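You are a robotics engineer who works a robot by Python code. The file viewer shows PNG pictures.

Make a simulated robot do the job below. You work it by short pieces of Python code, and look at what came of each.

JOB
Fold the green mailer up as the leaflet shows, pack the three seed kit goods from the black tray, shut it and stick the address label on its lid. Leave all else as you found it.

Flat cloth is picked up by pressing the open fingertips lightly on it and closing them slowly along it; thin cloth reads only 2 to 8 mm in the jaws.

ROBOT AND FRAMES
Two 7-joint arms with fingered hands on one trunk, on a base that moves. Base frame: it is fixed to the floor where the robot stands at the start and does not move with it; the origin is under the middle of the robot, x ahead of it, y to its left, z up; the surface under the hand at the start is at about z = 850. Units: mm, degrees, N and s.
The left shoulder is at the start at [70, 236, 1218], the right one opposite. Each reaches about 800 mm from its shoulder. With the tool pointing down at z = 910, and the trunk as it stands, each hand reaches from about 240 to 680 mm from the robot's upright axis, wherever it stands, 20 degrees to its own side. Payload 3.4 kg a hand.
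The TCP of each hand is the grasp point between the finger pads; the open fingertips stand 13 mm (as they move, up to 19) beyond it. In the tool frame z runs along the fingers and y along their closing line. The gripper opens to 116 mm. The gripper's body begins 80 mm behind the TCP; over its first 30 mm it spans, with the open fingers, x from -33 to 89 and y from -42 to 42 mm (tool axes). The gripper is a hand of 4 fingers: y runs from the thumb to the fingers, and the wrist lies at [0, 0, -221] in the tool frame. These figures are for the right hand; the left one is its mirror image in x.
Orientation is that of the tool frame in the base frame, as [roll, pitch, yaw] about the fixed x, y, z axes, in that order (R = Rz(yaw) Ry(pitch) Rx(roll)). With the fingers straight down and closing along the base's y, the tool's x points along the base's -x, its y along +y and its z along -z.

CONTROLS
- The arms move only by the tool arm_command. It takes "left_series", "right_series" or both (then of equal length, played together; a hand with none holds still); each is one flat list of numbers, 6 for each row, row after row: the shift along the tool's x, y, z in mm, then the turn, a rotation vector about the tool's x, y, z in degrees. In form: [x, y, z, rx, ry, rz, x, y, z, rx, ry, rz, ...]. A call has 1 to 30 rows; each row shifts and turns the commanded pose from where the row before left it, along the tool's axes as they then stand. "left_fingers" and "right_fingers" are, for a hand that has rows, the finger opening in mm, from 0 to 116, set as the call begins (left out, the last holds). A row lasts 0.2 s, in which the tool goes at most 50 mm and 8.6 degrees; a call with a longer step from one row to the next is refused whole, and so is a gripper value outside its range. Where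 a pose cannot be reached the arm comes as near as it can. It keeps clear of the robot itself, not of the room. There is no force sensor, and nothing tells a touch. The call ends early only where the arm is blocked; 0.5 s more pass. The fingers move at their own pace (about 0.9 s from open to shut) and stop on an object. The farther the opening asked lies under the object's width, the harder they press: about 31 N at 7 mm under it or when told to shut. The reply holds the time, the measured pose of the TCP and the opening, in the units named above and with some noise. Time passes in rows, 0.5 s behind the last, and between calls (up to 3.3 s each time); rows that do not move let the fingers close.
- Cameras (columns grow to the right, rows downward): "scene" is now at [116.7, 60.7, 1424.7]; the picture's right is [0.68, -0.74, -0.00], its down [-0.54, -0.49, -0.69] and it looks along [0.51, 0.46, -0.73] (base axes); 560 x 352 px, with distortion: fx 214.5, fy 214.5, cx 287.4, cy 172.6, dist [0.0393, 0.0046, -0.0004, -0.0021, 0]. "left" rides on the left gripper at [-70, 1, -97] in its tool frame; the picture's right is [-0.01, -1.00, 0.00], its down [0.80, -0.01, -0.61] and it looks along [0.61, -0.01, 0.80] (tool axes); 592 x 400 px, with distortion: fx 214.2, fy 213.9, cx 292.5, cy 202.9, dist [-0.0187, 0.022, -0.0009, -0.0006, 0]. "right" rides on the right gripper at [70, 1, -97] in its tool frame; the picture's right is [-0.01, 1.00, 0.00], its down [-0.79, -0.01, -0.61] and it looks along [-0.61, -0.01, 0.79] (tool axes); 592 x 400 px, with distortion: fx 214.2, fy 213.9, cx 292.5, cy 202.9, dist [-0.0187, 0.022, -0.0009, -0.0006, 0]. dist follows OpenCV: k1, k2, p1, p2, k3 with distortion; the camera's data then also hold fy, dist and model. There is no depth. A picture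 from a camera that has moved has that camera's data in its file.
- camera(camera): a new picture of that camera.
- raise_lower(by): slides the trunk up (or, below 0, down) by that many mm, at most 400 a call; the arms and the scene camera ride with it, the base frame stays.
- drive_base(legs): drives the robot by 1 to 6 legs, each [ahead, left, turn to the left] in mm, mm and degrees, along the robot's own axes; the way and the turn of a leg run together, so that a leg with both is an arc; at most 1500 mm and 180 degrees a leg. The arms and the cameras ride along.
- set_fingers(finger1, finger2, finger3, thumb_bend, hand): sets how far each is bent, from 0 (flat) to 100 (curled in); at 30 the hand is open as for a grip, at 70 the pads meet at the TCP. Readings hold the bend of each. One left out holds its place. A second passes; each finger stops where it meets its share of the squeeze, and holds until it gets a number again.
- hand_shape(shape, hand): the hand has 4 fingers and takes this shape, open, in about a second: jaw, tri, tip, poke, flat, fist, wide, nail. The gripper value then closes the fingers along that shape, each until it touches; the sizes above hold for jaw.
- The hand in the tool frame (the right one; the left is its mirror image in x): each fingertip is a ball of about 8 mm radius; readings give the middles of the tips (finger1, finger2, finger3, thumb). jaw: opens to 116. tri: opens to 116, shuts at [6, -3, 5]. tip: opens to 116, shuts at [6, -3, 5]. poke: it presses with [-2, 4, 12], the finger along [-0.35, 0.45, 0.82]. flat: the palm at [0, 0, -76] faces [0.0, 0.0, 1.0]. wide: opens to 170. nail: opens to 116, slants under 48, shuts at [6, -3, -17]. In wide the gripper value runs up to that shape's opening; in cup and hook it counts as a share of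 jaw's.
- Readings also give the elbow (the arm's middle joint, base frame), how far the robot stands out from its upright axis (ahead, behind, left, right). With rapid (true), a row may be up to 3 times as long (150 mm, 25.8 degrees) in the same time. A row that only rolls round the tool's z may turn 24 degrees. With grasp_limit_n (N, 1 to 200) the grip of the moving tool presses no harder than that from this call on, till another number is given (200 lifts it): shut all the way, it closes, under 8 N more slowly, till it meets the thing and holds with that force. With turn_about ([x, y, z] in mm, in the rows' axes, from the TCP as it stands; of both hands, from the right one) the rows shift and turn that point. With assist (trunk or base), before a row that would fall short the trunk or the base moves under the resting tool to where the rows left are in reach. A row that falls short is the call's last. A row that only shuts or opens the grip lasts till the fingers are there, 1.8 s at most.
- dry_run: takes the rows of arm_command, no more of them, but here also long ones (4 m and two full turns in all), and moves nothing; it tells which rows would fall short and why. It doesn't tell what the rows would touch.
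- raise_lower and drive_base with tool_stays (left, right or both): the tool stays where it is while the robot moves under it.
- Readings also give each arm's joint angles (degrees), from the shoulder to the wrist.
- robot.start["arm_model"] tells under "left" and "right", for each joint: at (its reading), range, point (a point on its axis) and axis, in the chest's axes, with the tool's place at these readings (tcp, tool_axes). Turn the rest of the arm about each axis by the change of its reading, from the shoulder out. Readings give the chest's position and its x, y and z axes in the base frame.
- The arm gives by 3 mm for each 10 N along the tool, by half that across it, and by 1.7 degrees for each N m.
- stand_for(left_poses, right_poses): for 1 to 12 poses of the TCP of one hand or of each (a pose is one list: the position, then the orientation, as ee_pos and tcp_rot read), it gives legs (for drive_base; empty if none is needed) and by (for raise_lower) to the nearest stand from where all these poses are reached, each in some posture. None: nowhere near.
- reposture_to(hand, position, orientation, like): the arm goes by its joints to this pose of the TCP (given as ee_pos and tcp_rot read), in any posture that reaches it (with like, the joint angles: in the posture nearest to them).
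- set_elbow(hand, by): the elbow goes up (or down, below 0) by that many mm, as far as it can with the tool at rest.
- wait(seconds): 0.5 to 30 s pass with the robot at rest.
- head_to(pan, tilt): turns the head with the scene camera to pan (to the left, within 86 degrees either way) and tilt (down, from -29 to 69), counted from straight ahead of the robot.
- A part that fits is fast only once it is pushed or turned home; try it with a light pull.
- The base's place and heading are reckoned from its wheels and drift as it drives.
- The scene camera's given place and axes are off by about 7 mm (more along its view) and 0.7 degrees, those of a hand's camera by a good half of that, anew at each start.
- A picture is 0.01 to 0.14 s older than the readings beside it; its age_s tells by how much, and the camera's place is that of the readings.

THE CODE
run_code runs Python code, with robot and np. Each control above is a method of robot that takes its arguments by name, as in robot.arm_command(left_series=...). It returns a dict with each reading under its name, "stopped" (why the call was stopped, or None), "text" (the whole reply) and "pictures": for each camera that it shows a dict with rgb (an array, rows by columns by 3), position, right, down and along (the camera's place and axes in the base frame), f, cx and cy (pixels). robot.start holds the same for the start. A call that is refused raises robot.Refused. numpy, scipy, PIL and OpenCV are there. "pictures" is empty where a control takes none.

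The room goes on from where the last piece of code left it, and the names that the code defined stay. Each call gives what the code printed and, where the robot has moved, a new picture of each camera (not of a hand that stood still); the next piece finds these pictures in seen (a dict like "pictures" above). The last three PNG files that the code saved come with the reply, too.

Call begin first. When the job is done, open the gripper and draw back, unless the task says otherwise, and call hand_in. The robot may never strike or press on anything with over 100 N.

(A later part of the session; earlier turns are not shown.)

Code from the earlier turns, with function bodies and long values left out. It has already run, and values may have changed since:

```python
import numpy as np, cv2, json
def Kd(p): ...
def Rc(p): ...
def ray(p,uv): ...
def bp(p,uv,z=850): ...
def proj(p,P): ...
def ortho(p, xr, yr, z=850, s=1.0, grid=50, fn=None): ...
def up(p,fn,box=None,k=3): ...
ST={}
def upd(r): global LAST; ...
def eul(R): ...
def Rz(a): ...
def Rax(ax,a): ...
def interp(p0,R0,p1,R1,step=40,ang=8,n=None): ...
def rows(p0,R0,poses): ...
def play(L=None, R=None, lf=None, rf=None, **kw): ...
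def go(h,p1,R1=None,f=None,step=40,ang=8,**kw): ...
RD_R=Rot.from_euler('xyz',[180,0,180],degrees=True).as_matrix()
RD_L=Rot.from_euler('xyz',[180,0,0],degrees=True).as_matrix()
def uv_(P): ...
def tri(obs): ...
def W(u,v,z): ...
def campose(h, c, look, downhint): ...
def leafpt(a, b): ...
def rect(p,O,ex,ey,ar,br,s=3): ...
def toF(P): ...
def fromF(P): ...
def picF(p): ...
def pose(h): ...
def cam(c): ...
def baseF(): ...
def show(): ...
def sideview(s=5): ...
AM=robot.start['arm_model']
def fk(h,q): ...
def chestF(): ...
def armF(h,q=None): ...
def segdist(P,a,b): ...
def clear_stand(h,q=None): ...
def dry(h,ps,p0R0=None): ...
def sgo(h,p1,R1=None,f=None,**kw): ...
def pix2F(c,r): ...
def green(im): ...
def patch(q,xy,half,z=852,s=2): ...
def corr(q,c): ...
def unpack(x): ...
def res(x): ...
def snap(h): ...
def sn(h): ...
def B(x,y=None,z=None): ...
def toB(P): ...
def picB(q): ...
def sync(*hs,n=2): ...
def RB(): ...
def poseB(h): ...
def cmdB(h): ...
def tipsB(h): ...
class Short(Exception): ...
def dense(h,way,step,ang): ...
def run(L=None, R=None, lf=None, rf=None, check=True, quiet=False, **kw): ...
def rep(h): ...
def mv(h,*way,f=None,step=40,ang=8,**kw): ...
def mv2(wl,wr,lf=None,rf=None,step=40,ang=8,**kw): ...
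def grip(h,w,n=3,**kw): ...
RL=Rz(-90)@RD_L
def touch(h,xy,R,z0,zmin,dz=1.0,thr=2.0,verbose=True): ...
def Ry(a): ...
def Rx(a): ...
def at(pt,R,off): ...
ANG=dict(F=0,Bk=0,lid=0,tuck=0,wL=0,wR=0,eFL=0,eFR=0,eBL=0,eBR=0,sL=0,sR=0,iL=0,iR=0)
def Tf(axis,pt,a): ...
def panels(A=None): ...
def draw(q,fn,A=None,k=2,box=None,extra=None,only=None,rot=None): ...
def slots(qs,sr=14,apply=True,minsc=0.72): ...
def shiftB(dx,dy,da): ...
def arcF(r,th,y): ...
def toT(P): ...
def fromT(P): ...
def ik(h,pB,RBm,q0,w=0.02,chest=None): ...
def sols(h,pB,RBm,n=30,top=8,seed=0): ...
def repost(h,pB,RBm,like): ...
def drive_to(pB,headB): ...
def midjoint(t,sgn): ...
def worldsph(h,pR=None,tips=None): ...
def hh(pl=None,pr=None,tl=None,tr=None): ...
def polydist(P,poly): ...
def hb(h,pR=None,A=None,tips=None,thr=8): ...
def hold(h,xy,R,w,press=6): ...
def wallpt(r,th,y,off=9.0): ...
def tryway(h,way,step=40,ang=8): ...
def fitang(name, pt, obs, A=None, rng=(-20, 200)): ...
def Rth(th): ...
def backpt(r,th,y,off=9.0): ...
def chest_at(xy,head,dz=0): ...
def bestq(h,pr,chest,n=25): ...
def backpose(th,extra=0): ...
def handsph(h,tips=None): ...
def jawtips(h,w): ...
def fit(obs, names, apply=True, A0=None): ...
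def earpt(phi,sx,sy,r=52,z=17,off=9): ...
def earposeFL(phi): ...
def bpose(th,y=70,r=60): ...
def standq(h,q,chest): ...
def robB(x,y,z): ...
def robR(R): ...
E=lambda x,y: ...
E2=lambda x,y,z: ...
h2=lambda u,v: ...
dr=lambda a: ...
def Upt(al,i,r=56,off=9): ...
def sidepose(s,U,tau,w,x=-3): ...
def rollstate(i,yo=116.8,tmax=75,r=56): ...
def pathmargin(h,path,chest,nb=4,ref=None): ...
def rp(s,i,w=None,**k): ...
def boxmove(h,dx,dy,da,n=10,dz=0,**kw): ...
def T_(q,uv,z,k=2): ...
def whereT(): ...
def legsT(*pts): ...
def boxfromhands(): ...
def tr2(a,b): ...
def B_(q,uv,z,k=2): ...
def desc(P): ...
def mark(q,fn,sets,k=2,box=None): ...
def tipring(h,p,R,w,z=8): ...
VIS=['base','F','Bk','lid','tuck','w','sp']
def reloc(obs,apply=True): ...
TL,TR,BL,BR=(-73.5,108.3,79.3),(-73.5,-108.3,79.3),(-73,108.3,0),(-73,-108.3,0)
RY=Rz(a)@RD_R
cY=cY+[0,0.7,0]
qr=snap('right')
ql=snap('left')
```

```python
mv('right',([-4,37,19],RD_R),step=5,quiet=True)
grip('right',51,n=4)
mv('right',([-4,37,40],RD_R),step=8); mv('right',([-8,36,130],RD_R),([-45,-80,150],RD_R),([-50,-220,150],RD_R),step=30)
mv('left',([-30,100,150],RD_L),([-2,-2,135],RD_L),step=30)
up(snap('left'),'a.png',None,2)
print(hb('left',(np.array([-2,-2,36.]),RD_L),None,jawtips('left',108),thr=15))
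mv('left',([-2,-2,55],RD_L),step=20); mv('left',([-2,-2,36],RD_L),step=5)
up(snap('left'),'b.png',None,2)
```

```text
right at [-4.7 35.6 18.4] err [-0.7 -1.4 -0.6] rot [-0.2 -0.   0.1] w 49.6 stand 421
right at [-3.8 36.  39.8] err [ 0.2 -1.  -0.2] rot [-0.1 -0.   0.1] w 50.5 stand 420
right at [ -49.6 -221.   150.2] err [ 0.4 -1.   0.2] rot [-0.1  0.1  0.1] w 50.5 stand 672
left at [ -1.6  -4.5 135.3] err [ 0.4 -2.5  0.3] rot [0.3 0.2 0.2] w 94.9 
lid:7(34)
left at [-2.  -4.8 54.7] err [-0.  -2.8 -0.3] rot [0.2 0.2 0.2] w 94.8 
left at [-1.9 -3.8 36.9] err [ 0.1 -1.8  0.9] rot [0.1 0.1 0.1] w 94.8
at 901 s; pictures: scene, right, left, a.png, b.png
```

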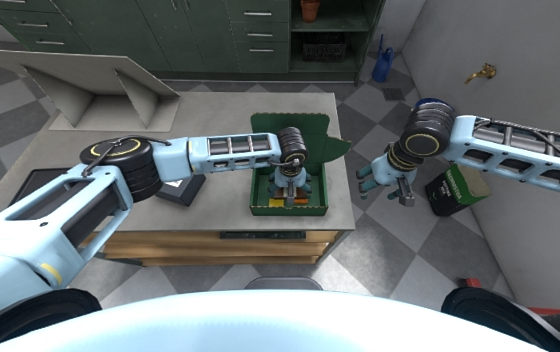

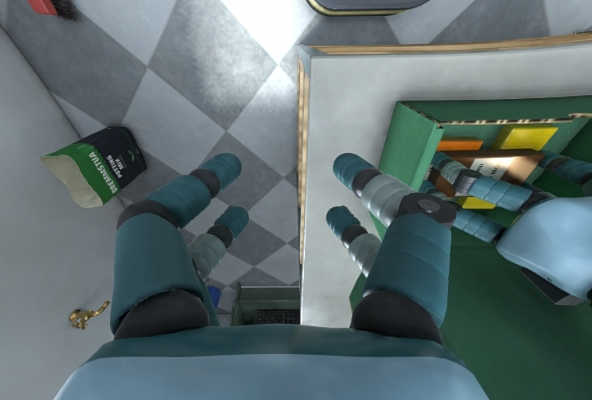

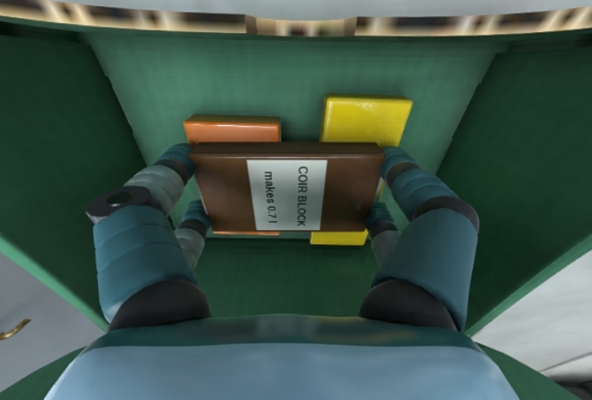

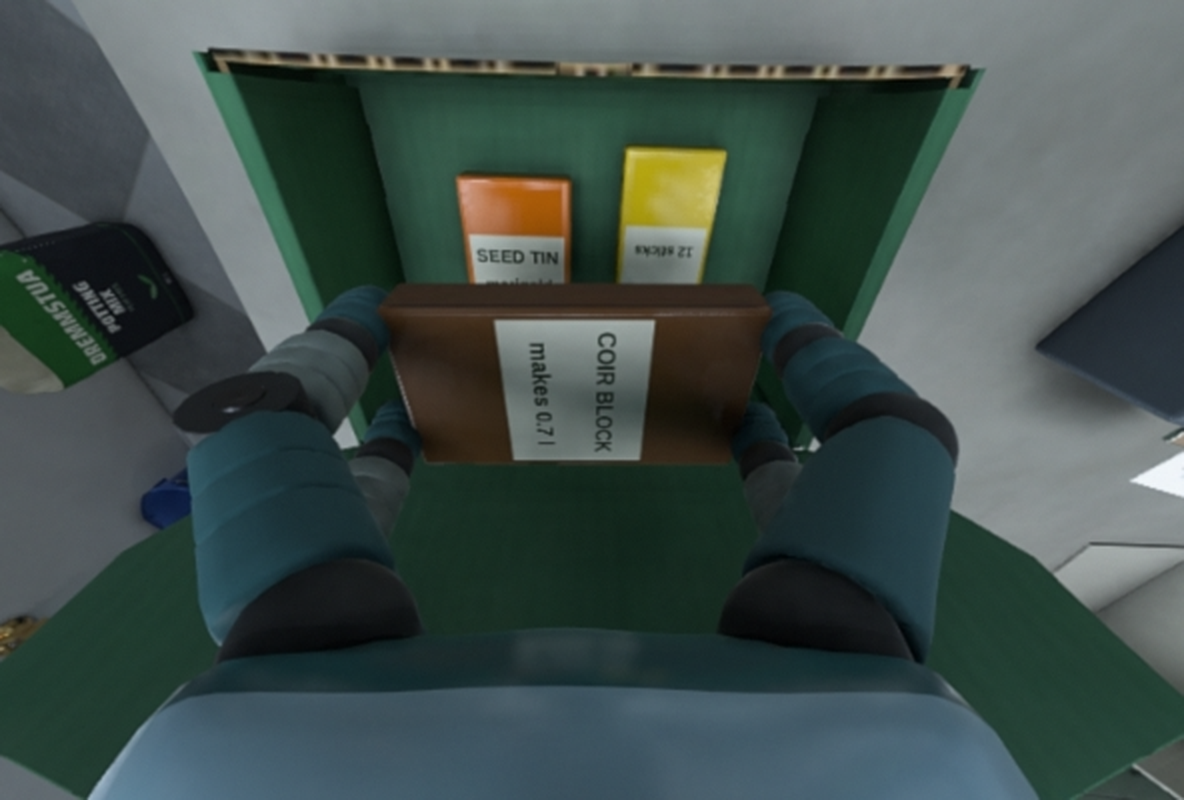

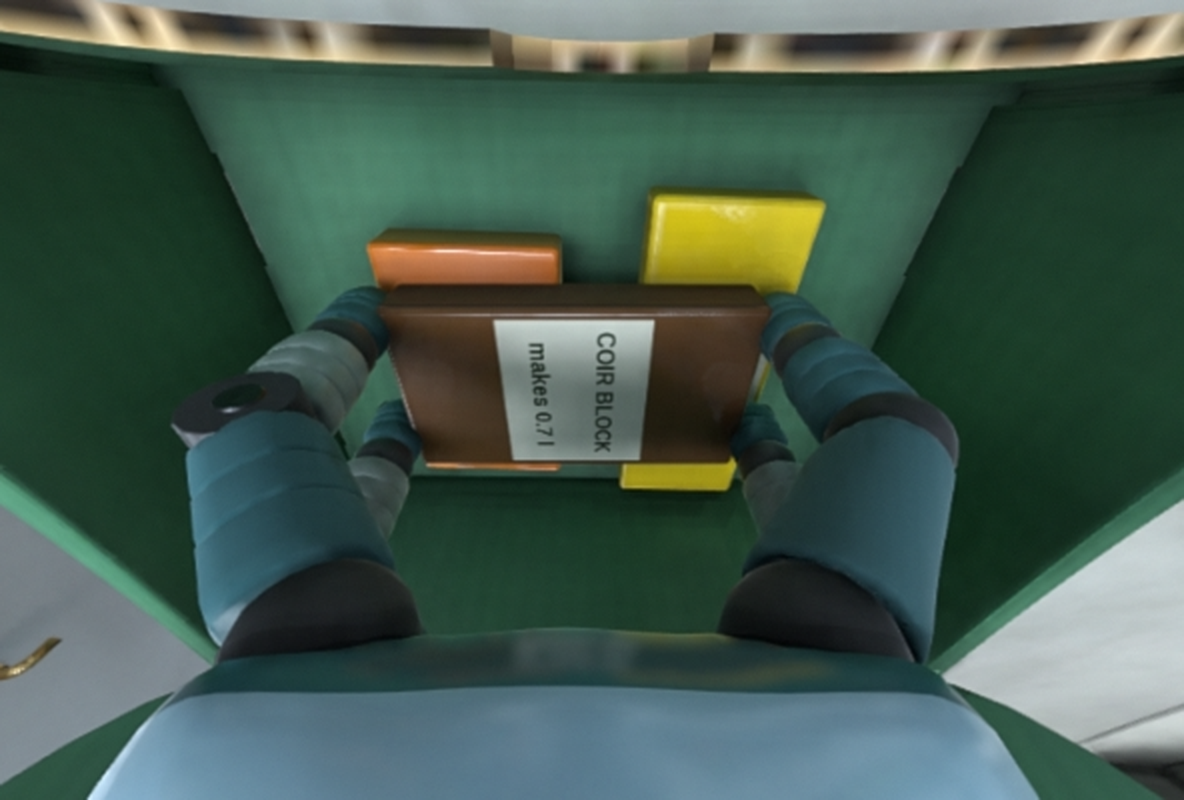

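```python
mv('left',([-2,-2,35],RD_L),step=5)
grip('left',108,n=4)
mv('left',([-2,-2,55],RD_L),step=8); mv('left',([-6,0,130],RD_L),step=30)
ql=snap('left'); draw(ql,'a.png',k=2,only=VIS)
mv('left',([-45,100,150],RD_L),([-50,220,150],RD_L),f=50)
qs=snap('scene'); draw(qs,'c.png',k=5,box=(180,80,400,230),only=VIS)
```

```text
left at [-1.9 -3.8 36.7] err [ 0.1 -1.8  1.7] rot [0.1 0.1 0.1] w 94.8 
left at [-2.6 -3.3 35.9] err [-0.6 -1.3  0.9] rot [0.1 0.1 0.1] w 107.8 
left at [-1.5 -3.3 55.4] err [ 0.5 -1.3  0.4] rot [0.1 0.1 0.1] w 107.8 
left at [ -4.1  -1.7 131.1] err [ 1.9 -1.7  1.1] rot [0.1 0.1 0.1] w 107.8 
left at [-50.  218.9 149.9] err [-0.  -1.1 -0.1] rot [0.1 0.1 0.1] w 49.3
at 907 s; pictures: scene, left, a.png, c.png
```

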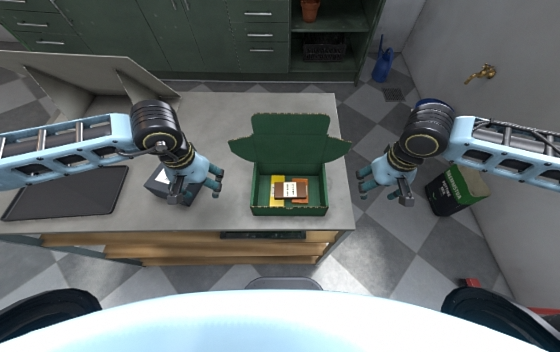

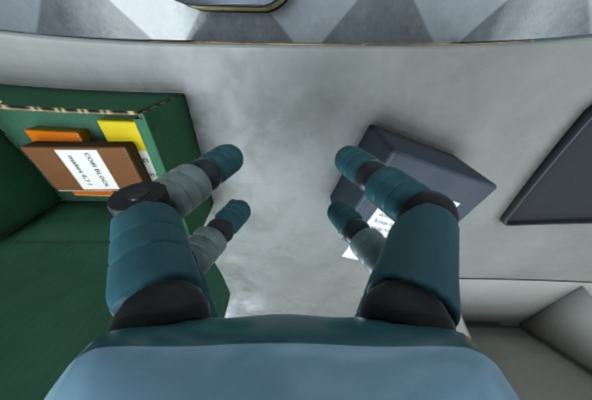

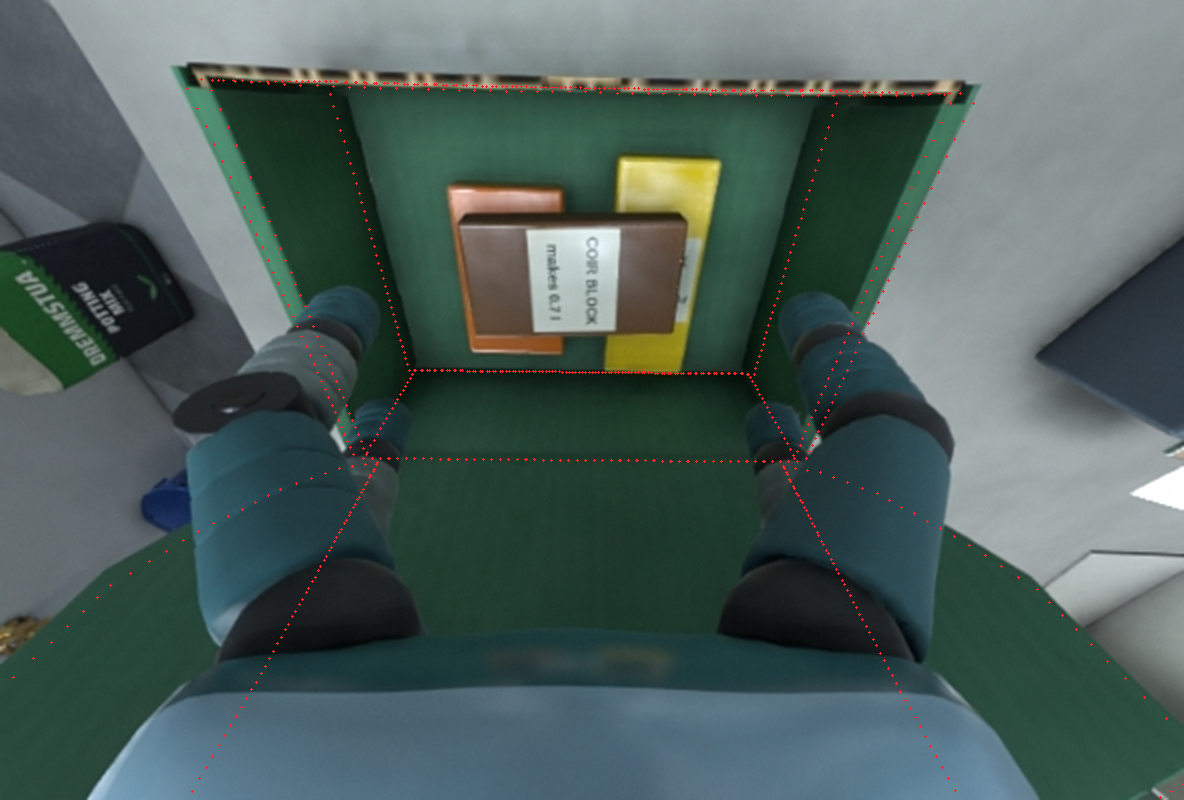

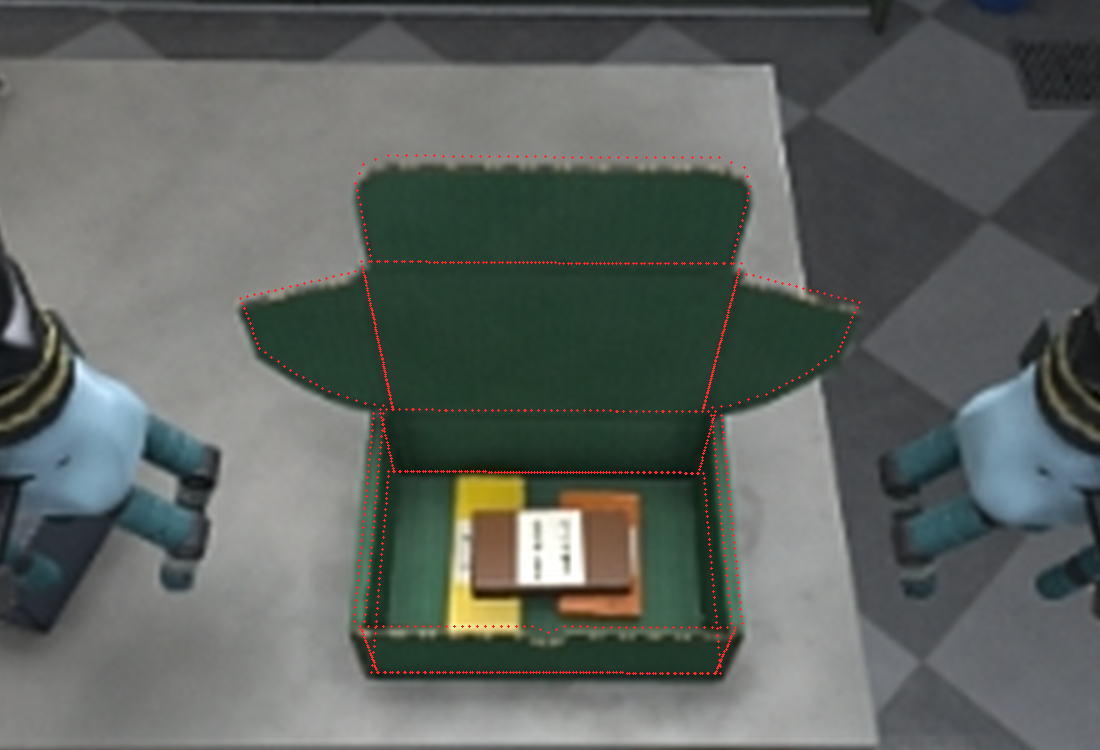

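```python
H0=np.array([70.5,0,78.3])
def lidF(th): return H0,Ry(-th)
def tuckF(th,t): return H0+Ry(-th)@[0,0,139.5],Ry(-th-t)
def wingF(s,th,w): return H0+[0,s*96,0],Ry(-th)@Rz(s*w)
def inF(F,p,R): return F[0]+F[1]@np.array(p,float),F[1]@R
SR=lambda tau:Rx(tau)@Rz(-90)@RD_R
SL=lambda tau:Rx(-tau)@Rz(90)@RD_L
tuckpose=lambda t,th=0,y=-70:inF(tuckF(th,t),[0,y,44],SR(70))
wingpose=lambda s,w,th=0,d=50:inF(wingF(s,th,w),[0,s*d,84],SL(70) if s>0 else SR(70))
def pushpose(s,th,w,d=36,sl=98,tau=80,back=0):
    # fingertips on the wing's outer face, hand pointing at the box's middle
    F=wingF(s,th,w); c=F[0]+F[1]@np.array([0.8+8+back,s*d,sl]); R=Ry(-th)@(SL(tau) if s>0 else SR(tau))
    return c-R@[0,0,9],R
holdF=(np.array([-71.5,45,60.]),RL)
for t in(0,35,70,104):
    P=tuckpose(t); print('tuck',t,P[0].round(),hb('right',P,{'tuck':t},jawtips('right',2),thr=10),hh(holdF,P,jawtips('left',2),jawtips('right',2)),'|',hb('left',holdF,{'tuck':t},jawtips('left',2),thr=15))
for w in(0,45,92):
    print('wing',w,hb('left',wingpose(1,w),{'tuck':68,'wL':w},jawtips('left',2),thr=20),hh(wingpose(1,w),wingpose(-1,w),jawtips('left',2),jawtips('right',2)))
for th,w in((0,58),(0,95),(25,95),(50,95)):
    P=pushpose(1,th,w); print('push',th,w,P[0].round(),hb('left',P,{'tuck':68,'wL':w,'lid':th},jawtips('left',8),thr=12))
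for x in(-411,-460,-510):
  for dz in(0,80):
    ch=chest_at((x,0),0,dz)
    r_=[pathmargin('right',[tuckpose(t) for t in(0,35,70,104)],ch)[0],pathmargin('left',[(holdF[0]+[0,0,60],RL),holdF],ch)[0],
        pathmargin('left',[wingpose(1,w) for w in(0,30,60,92)],ch)[0],pathmargin('right',[wingpose(-1,w) for w in(0,30,60,92)],ch)[0],
        pathmargin('left',[pushpose(1,th,95) for th in(0,25,50)],ch)[0],pathmargin('right',[pushpose(-1,th,95) for th in(0,25,50)],ch)[0]]
    print(x,dz,np.round(r_))
print(ST['chest position'],AM['right']['range'])
```

```text
tuck 0 [ 70. -70. 262.] tuck:-3(3)/3(23) (105, 32, 23) | F:-2(1)/4(21)
tuck 35 [ 45. -70. 254.] tuck:-3(3)/3(23) (83, 32, 3) | F:-2(1)/4(21)
tuck 70 [ 29. -70. 233.] tuck:-2(3)/4(23) (77, 32, 0) | F:-2(1)/4(21)
tuck 104 [ 28. -70. 207.] tuck:-3(1)/4(21) (77, 34, 0) | F:-2(1)/4(21)
wing 0 wL:-3(3)/3(23) (250, 0, 0)
wing 45 wL:-2(3)/4(23) (218, 3, 3)
wing 92 wL:-2(0)/4(20) (64, 32, 32)
push 0 58 [ 45. 131. 178.] wL:-6(3)/-2(23)
push 0 95 [ 34. 110. 178.] wL:-2(0)/5(20)
push 25 95 [ -5. 110. 153.] wL:-2(0)/5(20)
push 50 95 [-29. 110. 114.] eFL:11(22) wL:-2(0)/5(20) sL:3(22) spL:3(22) iL:6(2)
-411 0 [29. 23. 11. 11. 28. 28.]
-411 80 [38. 31. 26. 26. 31. 31.]
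-460 0 [ 9. 24. 19. 19. 30. 30.]
-460 80 [39. 32. 27. 28. 33. 33.]
-510 0 [39. 26. 19. 18. 32. 33.]
-510 80 [ 39.  34. -18. -17.  20.  23.]
[104.5, 184.6, 1294.2] [[-66.0, 170.0], [-23.0, 147.0], [-147.0, 147.0], [2.0, 144.0], [-164.0, 164.0], [-115.0, 115.0], [-172.0, 172.0]]
at 907 s; pictures: none, as the robot has not moved
```

```python
upd(robot.raise_lower(by=80)); sync('left','right')
mv('left',([-70,140,190],Rz(-45)@RD_L),([-72.5,45,130],RL),f=30)
mv('right',([0,-260,260],Rx(35)@Rz(-45)@RD_R),tuckpose(0,y=-220),tuckpose(0,y=-150),f=40)
ql=snap('left');qr=snap('right')
draw(ql,'a.png',k=2,only=VIS);draw(qr,'b.png',k=2,only=VIS)
print(ST['right_joint angles'])
```

```text
left at [-74.   44.7 129.4] err [-1.5 -0.3 -0.6] rot [ 0.   0.1 -0.3] w 29.9 
right at [  70.8 -148.7  262.3] err [0.3 1.3 0.5] rot [ 0.2  0.2 -0.2] w 39.6 stand 620
[53.2, 60.5, -72.9, 83.2, 150.1, -63.2, -9.7]
at 918 s; pictures: scene, right, left, a.png, b.png
```

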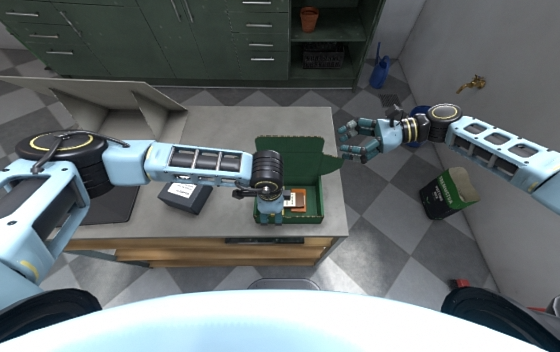

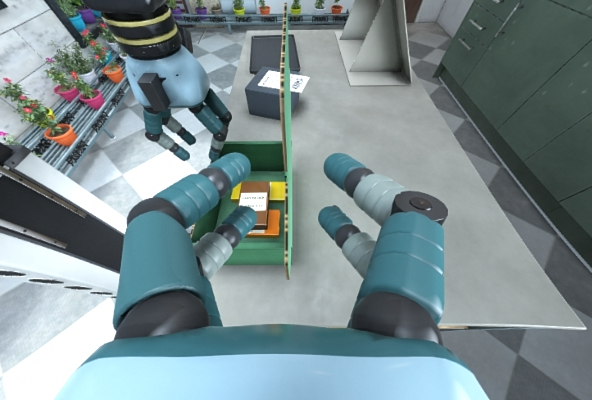

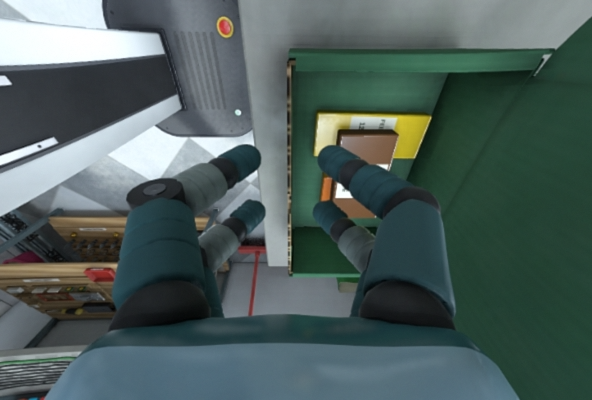

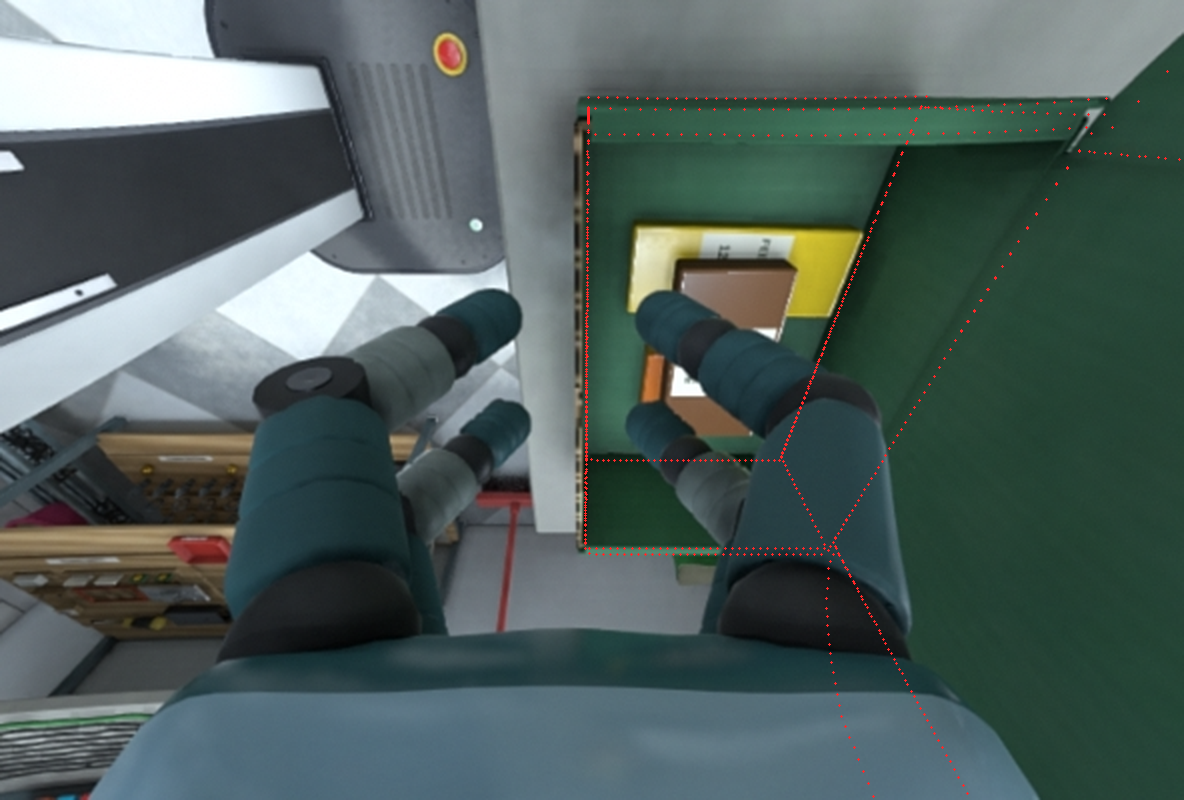

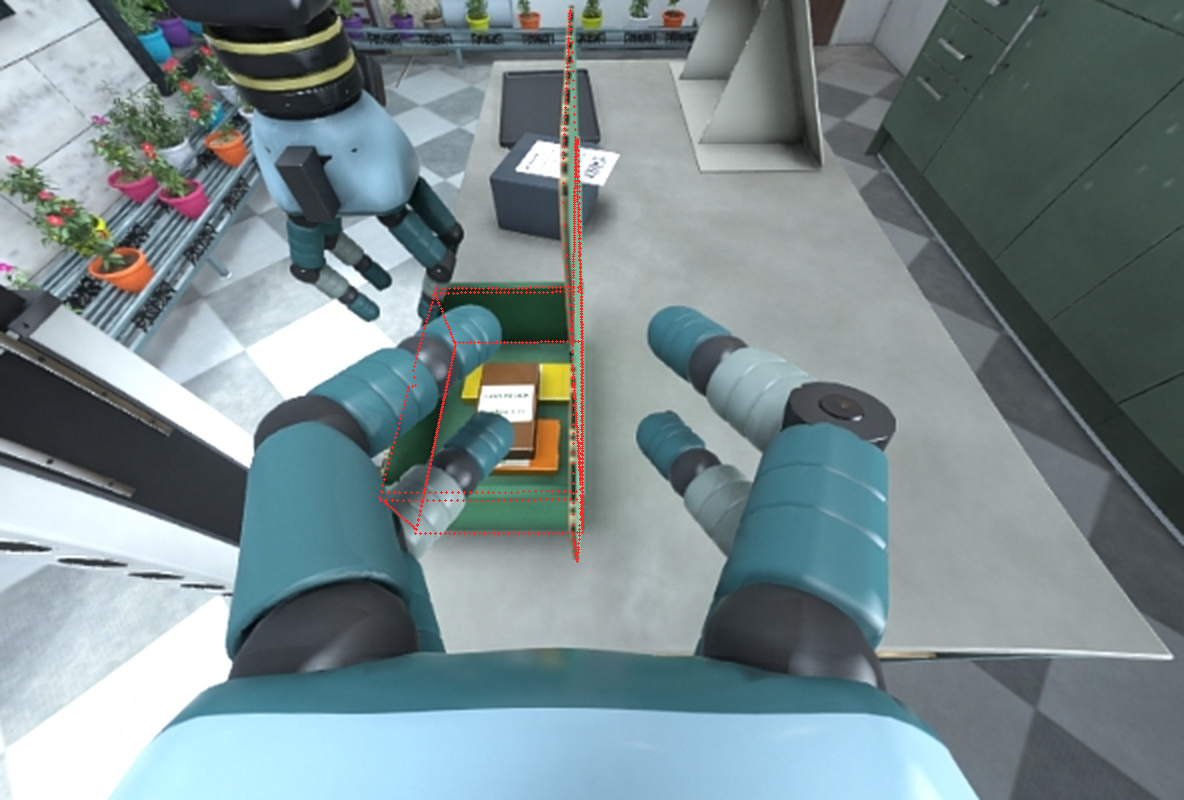

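```python
shiftB(-1.3,0,0)
mv('left',([-70.5,45,60],RL),step=20)
grip('left',0,n=5,grasp_limit_n=16); print(tipsB('left').round(1).tolist())
mv('right',tuckpose(0),step=20)
grip('right',0,n=5,grasp_limit_n=22); print(tipsB('right').round(1).tolist())
mv('right',*[tuckpose(t) for t in range(5,51,5)],ang=5.1)
rep('left')
ql=snap('left');qr=snap('right')
draw(qr,'b.png',{'tuck':50},k=2,only=VIS);draw(snap('scene'),'c.png',{'tuck':50},k=5,box=(190,90,410,240),only=VIS)
```

```text
box {'c': array([957.4, -19.3, 847. ]), 'a': np.float64(-195.2205757672236)}
left at [-70.7  44.5  59.9] err [-0.2 -0.5 -0.1] rot [-0.1  0.2 -0.3] w 29.9 
left at [-70.8  44.7  60.2] err [-0.3 -0.3  0.2] rot [ 0.   0.1 -0.2] w 0.0 
[[-78.6, 63.6, 55.8], [-78.9, 25.2, 55.6], [-66.2, 25.0, 56.3], [-65.7, 63.2, 55.8]]
right at [ 69.  -68.5 261.1] err [-1.5  1.5 -0.7] rot [ 0.2  0.2 -0.1] w 39.6 stand 543
right at [ 70.  -67.6 262.8] err [-0.5  2.4  1. ] rot [ 0.2  0.2 -0.2] w 0.4 stand 543
[[80.1, -57.7, 279.3], [79.4, -71.1, 244.1], [66.4, -70.9, 243.9], [67.6, -58.1, 279.3]]
right at [ 36.  -68.4 247.4] err [-0.8  1.6  1.3] rot [ 0.2  0.3 -0.4] w 0.7 stand 564
left at [-71.   44.5  60.5] err [-0.5 -0.5  0.5] rot [-0.1  0.1 -0.3] w 0.0
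at 929 s; pictures: scene, right, left, b.png, c.png
```

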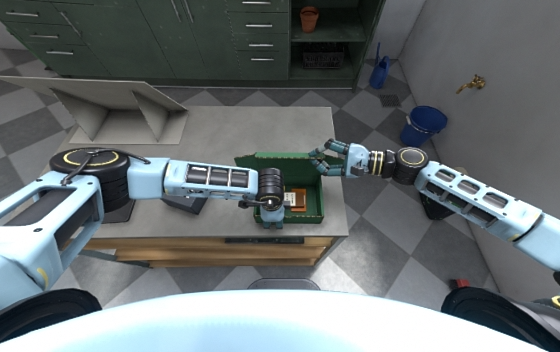

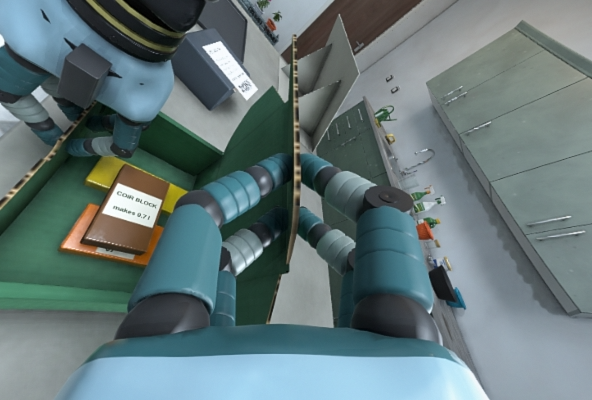

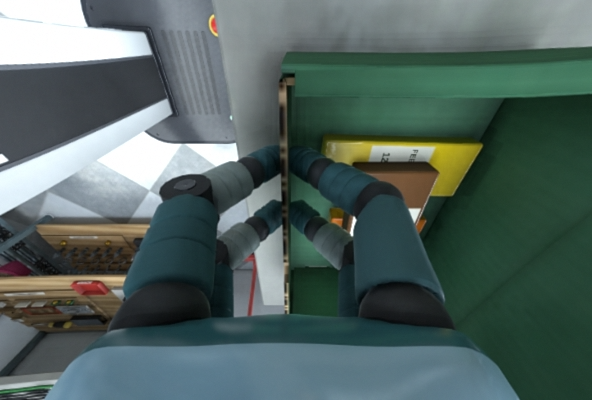

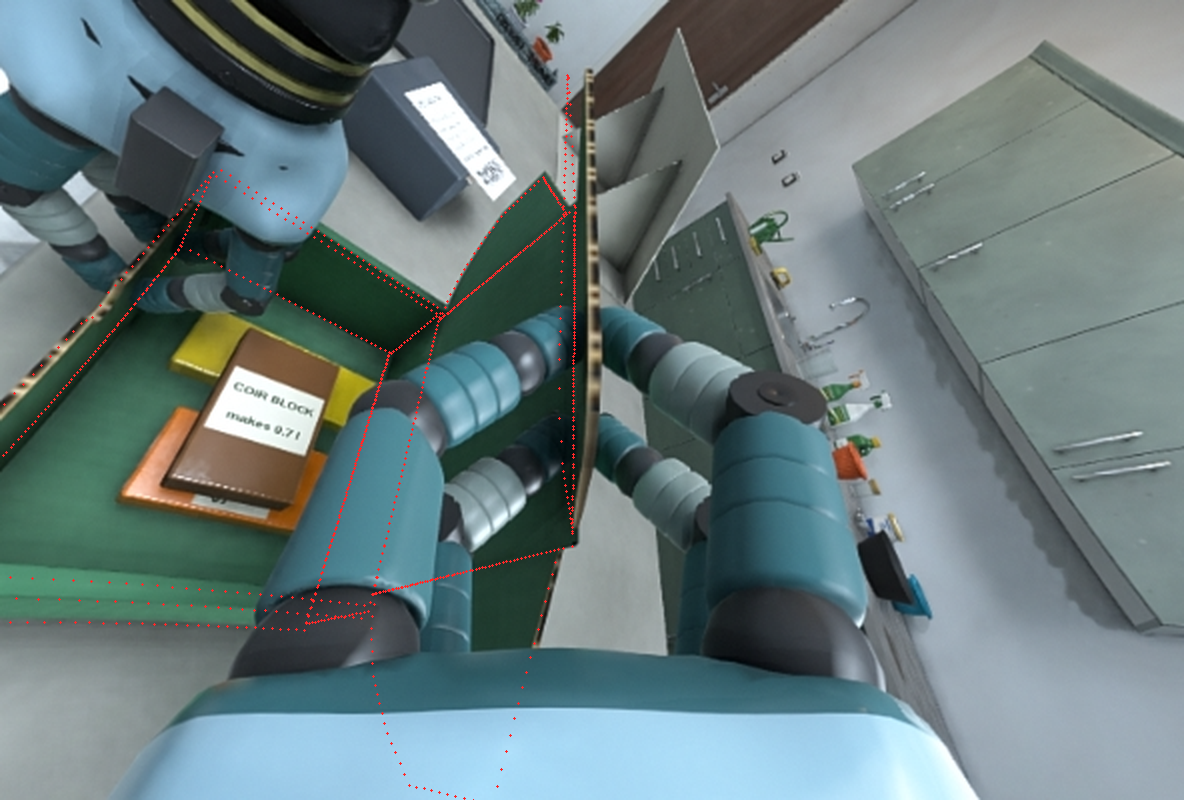

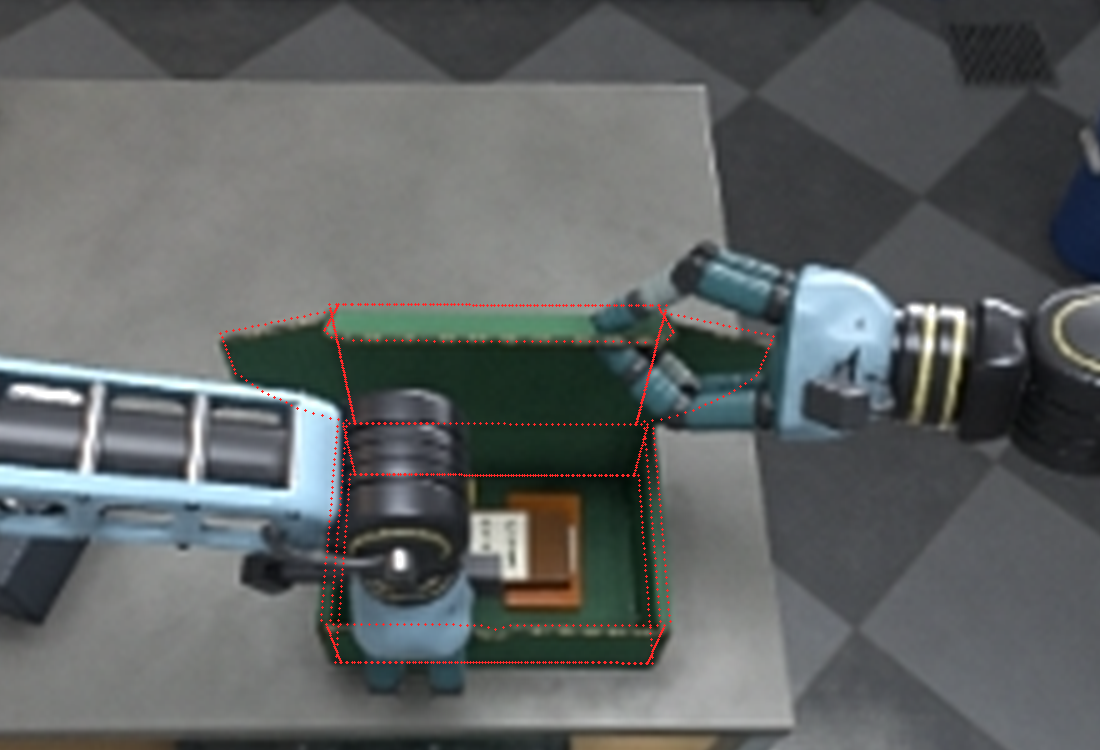

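```python
mv('right',*[tuckpose(t) for t in range(55,106,5)],ang=5.1)
qr=snap('right'); draw(qr,'a.png',{'tuck':102},k=2,only=VIS)
mv('right',*[tuckpose(t) for t in range(100,69,-5)],ang=5.1)
grip('right',36,n=4)
mv('right',tuckpose(70,y=-135),step=20)
qr=snap('right'); draw(qr,'b.png',{'tuck':68},k=2,only=VIS); rep('left')
```

```text
right at [ 28.4 -68.1 210. ] err [0.4 1.9 3.6] rot [ 0.3 -0.5 -0.2] w 0.6 stand 572
right at [ 30.6 -67.8 235.4] err [1.4 2.2 2.6] rot [ 0.  -0.2 -0.3] w 0.7 stand 567
right at [ 29.9 -68.7 233.2] err [0.8 1.3 0.4] rot [ 0.1  0.  -0.2] w 36.1 stand 568
right at [  31.6 -133.5  232.5] err [ 2.4  1.5 -0.3] rot [ 0.   0.1 -0.1] w 36.0 stand 627
left at [-71.   44.6  60.3] err [-0.5 -0.4  0.3] rot [-0.1  0.  -0.2] w 0.0
at 937 s; pictures: scene, right, a.png, b.png
```

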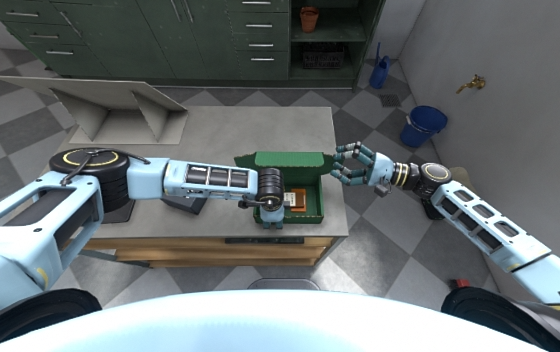

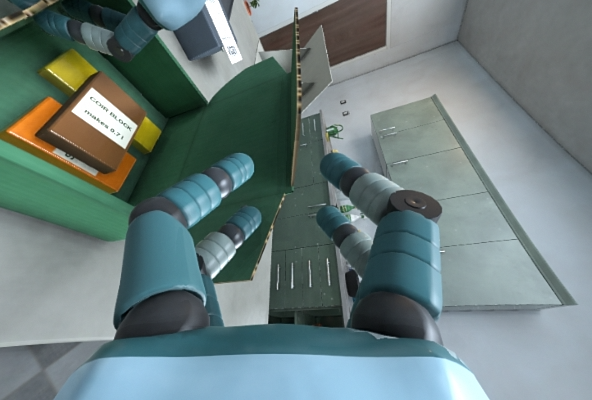

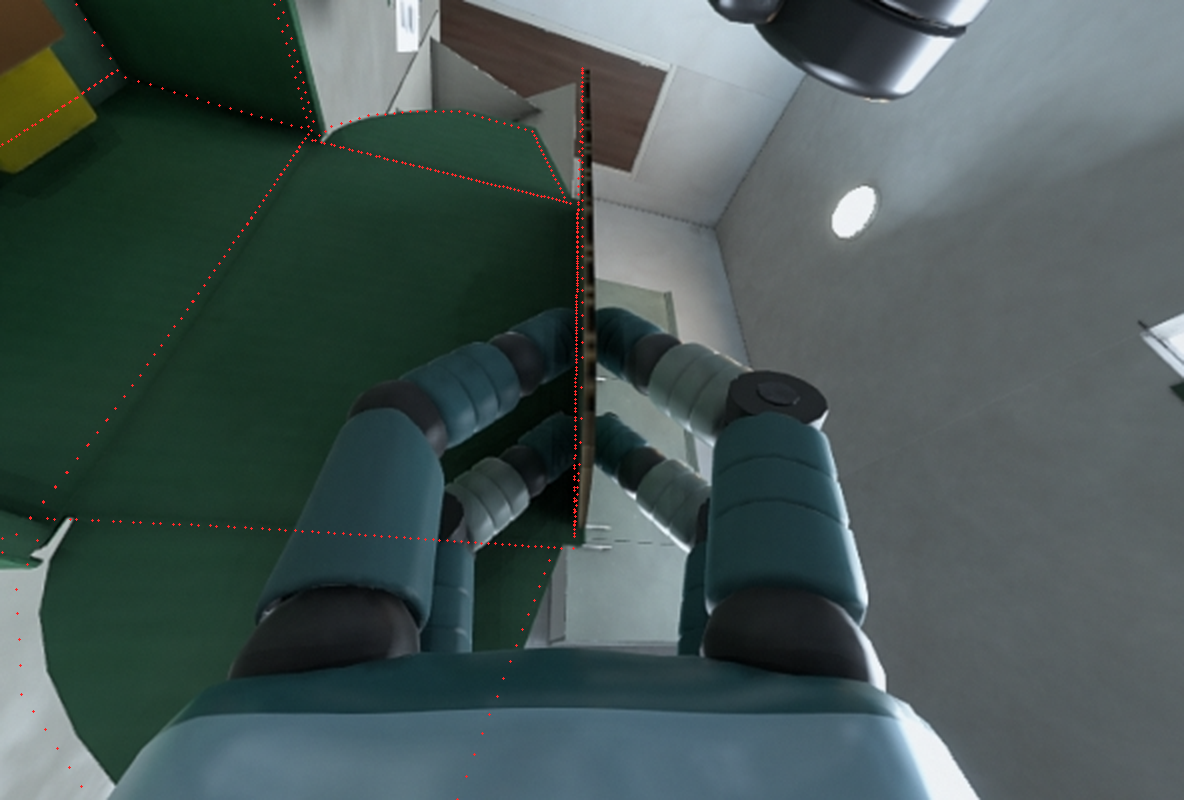

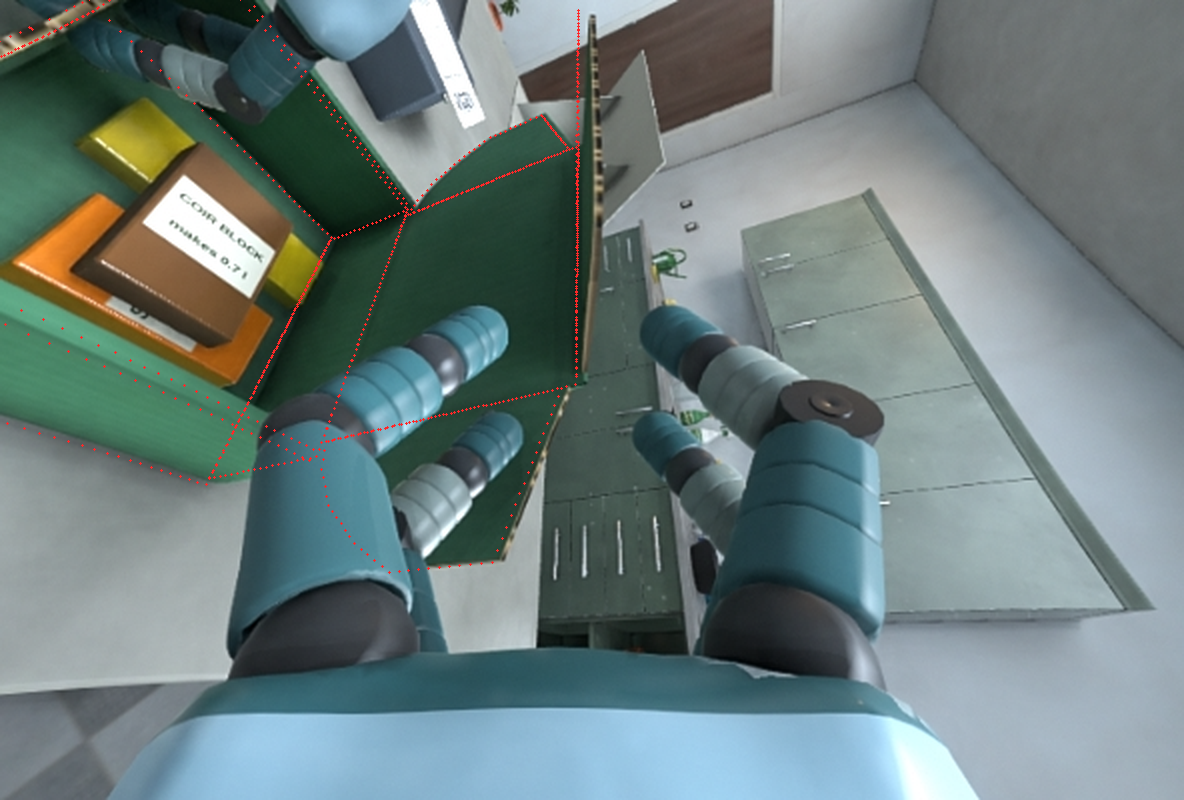

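```python
ANG['tuck']=65
grip('left',30,n=3)
mv('left',([-73,45,125],RL),step=25)
mv('left',([-70,150,160],Rz(-45)@RD_L),([-40,240,180],Rx(-25)@RD_L),([30,260,180],Rx(-55)@Rz(50)@RD_L),wingpose(1,0,d=120),f=36)
mv('right',tuckpose(70,y=-230),([60,-250,200],Ry(-35)@SR(70)),wingpose(-1,0,d=120),f=36)
print(ST['left_joint angles'],ST['right_joint angles'])
ql=snap('left');qr=snap('right')
draw(ql,'a.png',k=2,only=VIS);draw(qr,'b.png',k=2,only=VIS)
```

```text
left at [-71.   44.6  60.5] err [-0.5 -0.4  0.5] rot [-0.1  0.  -0.3] w 30.9 
left at [-72.4  44.5 125.9] err [ 0.6 -0.5  0.9] rot [-0.1  0.  -0.2] w 30.9 
left at [ 70.5 215.3 161.5] err [-0.  -0.7 -0.8] rot [ 0.1  0.2 -0.3] w 36.6 
right at [  70.8 -214.6  163.1] err [0.3 1.4 0.8] rot [0.1 0.2 0.2] w 36.0 stand 685
[49.6, 49.6, -79.6, 59.5, -25.1, 71.3, 153.0] [31.2, 43.4, -39.1, 54.8, 126.9, -84.5, -18.7]
at 949 s; pictures: scene, right, left, a.png, b.png
```

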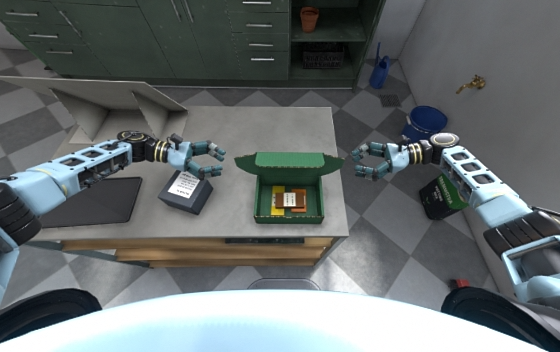

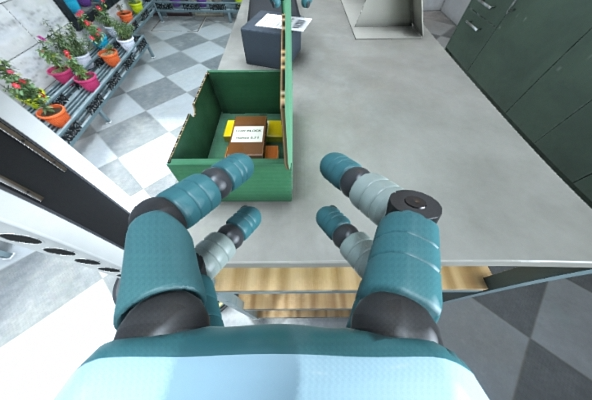

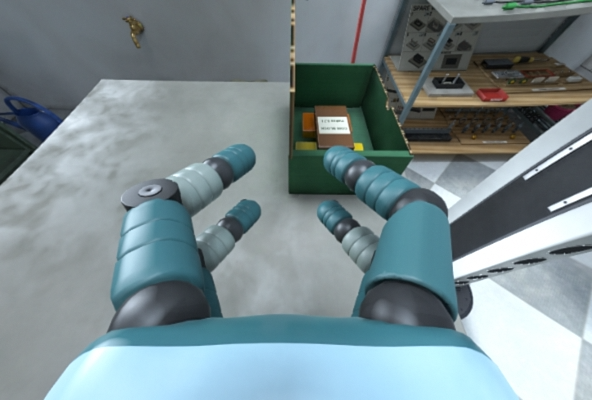

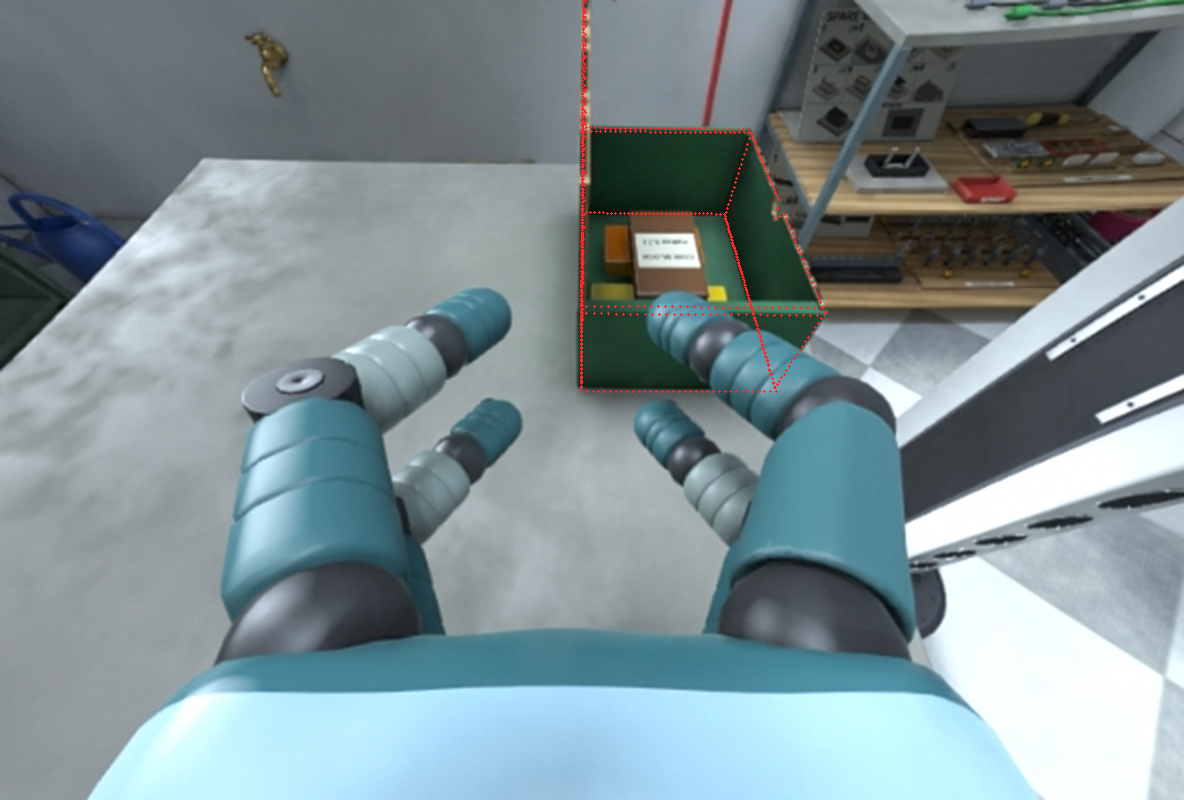

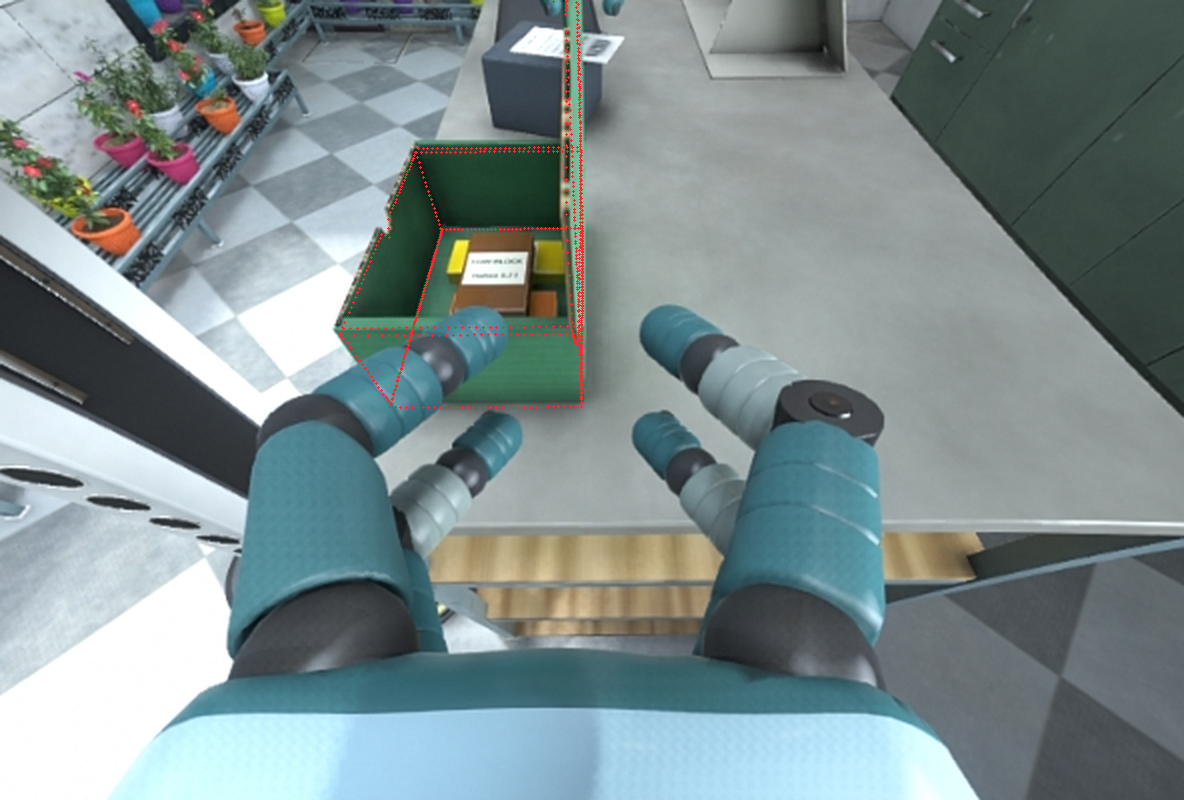

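```python
mv2([wingpose(1,0)],[wingpose(-1,0)],step=20)
wl=[wingpose(1,w) for w in range(5,96,5)]; wr=[wingpose(-1,w) for w in range(5,96,5)]
print(tryway('left',wl),'|',tryway('right',wr))
mv2([wingpose(1,0)]*5,[wingpose(-1,0)]*5,lf=0,rf=0,grasp_limit_n=16,check=False)
print(tipsB('left').round(1).tolist(),tipsB('right').round(1).tolist())
mv2(wl[:9],wr[:9])
print(ST['left_joint angles'],ST['right_joint angles'])
draw(snap('scene'),'c.png',{'wL':45,'wR':45},k=5,box=(180,90,400,240),only=VIS)
```

```text
left at [ 69.9 145.9 161.9] err [-0.6 -0.1 -0.4] rot [ 0.1  0.1 -0.4] w 36.6 
right at [  71.7 -144.1  163.5] err [1.2 1.9 1.2] rot [-0.1  0.2  0.1] w 36.0 stand 620
every row is in reach | every row is in reach
left at [ 70.  145.5 161.8] err [-0.5 -0.5 -0.5] rot [ 0.1  0.1 -0.3] w 1.7 
right at [  71.8 -144.6  161.8] err [ 1.3  1.4 -0.5] rot [0.  0.1 0. ] w 1.8 stand 619
[[74.8, 134.5, 178.7], [75.4, 149.1, 143.2], [61.1, 147.6, 143.0], [62.1, 136.1, 178.0]] [[76.9, -133.7, 178.3], [77.6, -146.7, 142.6], [64.8, -148.4, 142.6], [64.0, -134.3, 178.5]]
left at [ 34.1 133.  162.4] err [-1.1  1.6  0.1] rot [ 0.2  0.2 -0.3] w 2.7 
right at [  35.4 -130.4  163. ] err [0.2 0.9 0.7] rot [ 0.1  0.2 -0.3] w 1.4 stand 620
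[1.7, 57.0, -46.2, 113.1, -7.6, -1.7, 137.5] [-8.0, 58.0, -34.5, 112.8, 129.1, -4.0, 0.3]
at 955 s; pictures: scene, right, left, c.png
```

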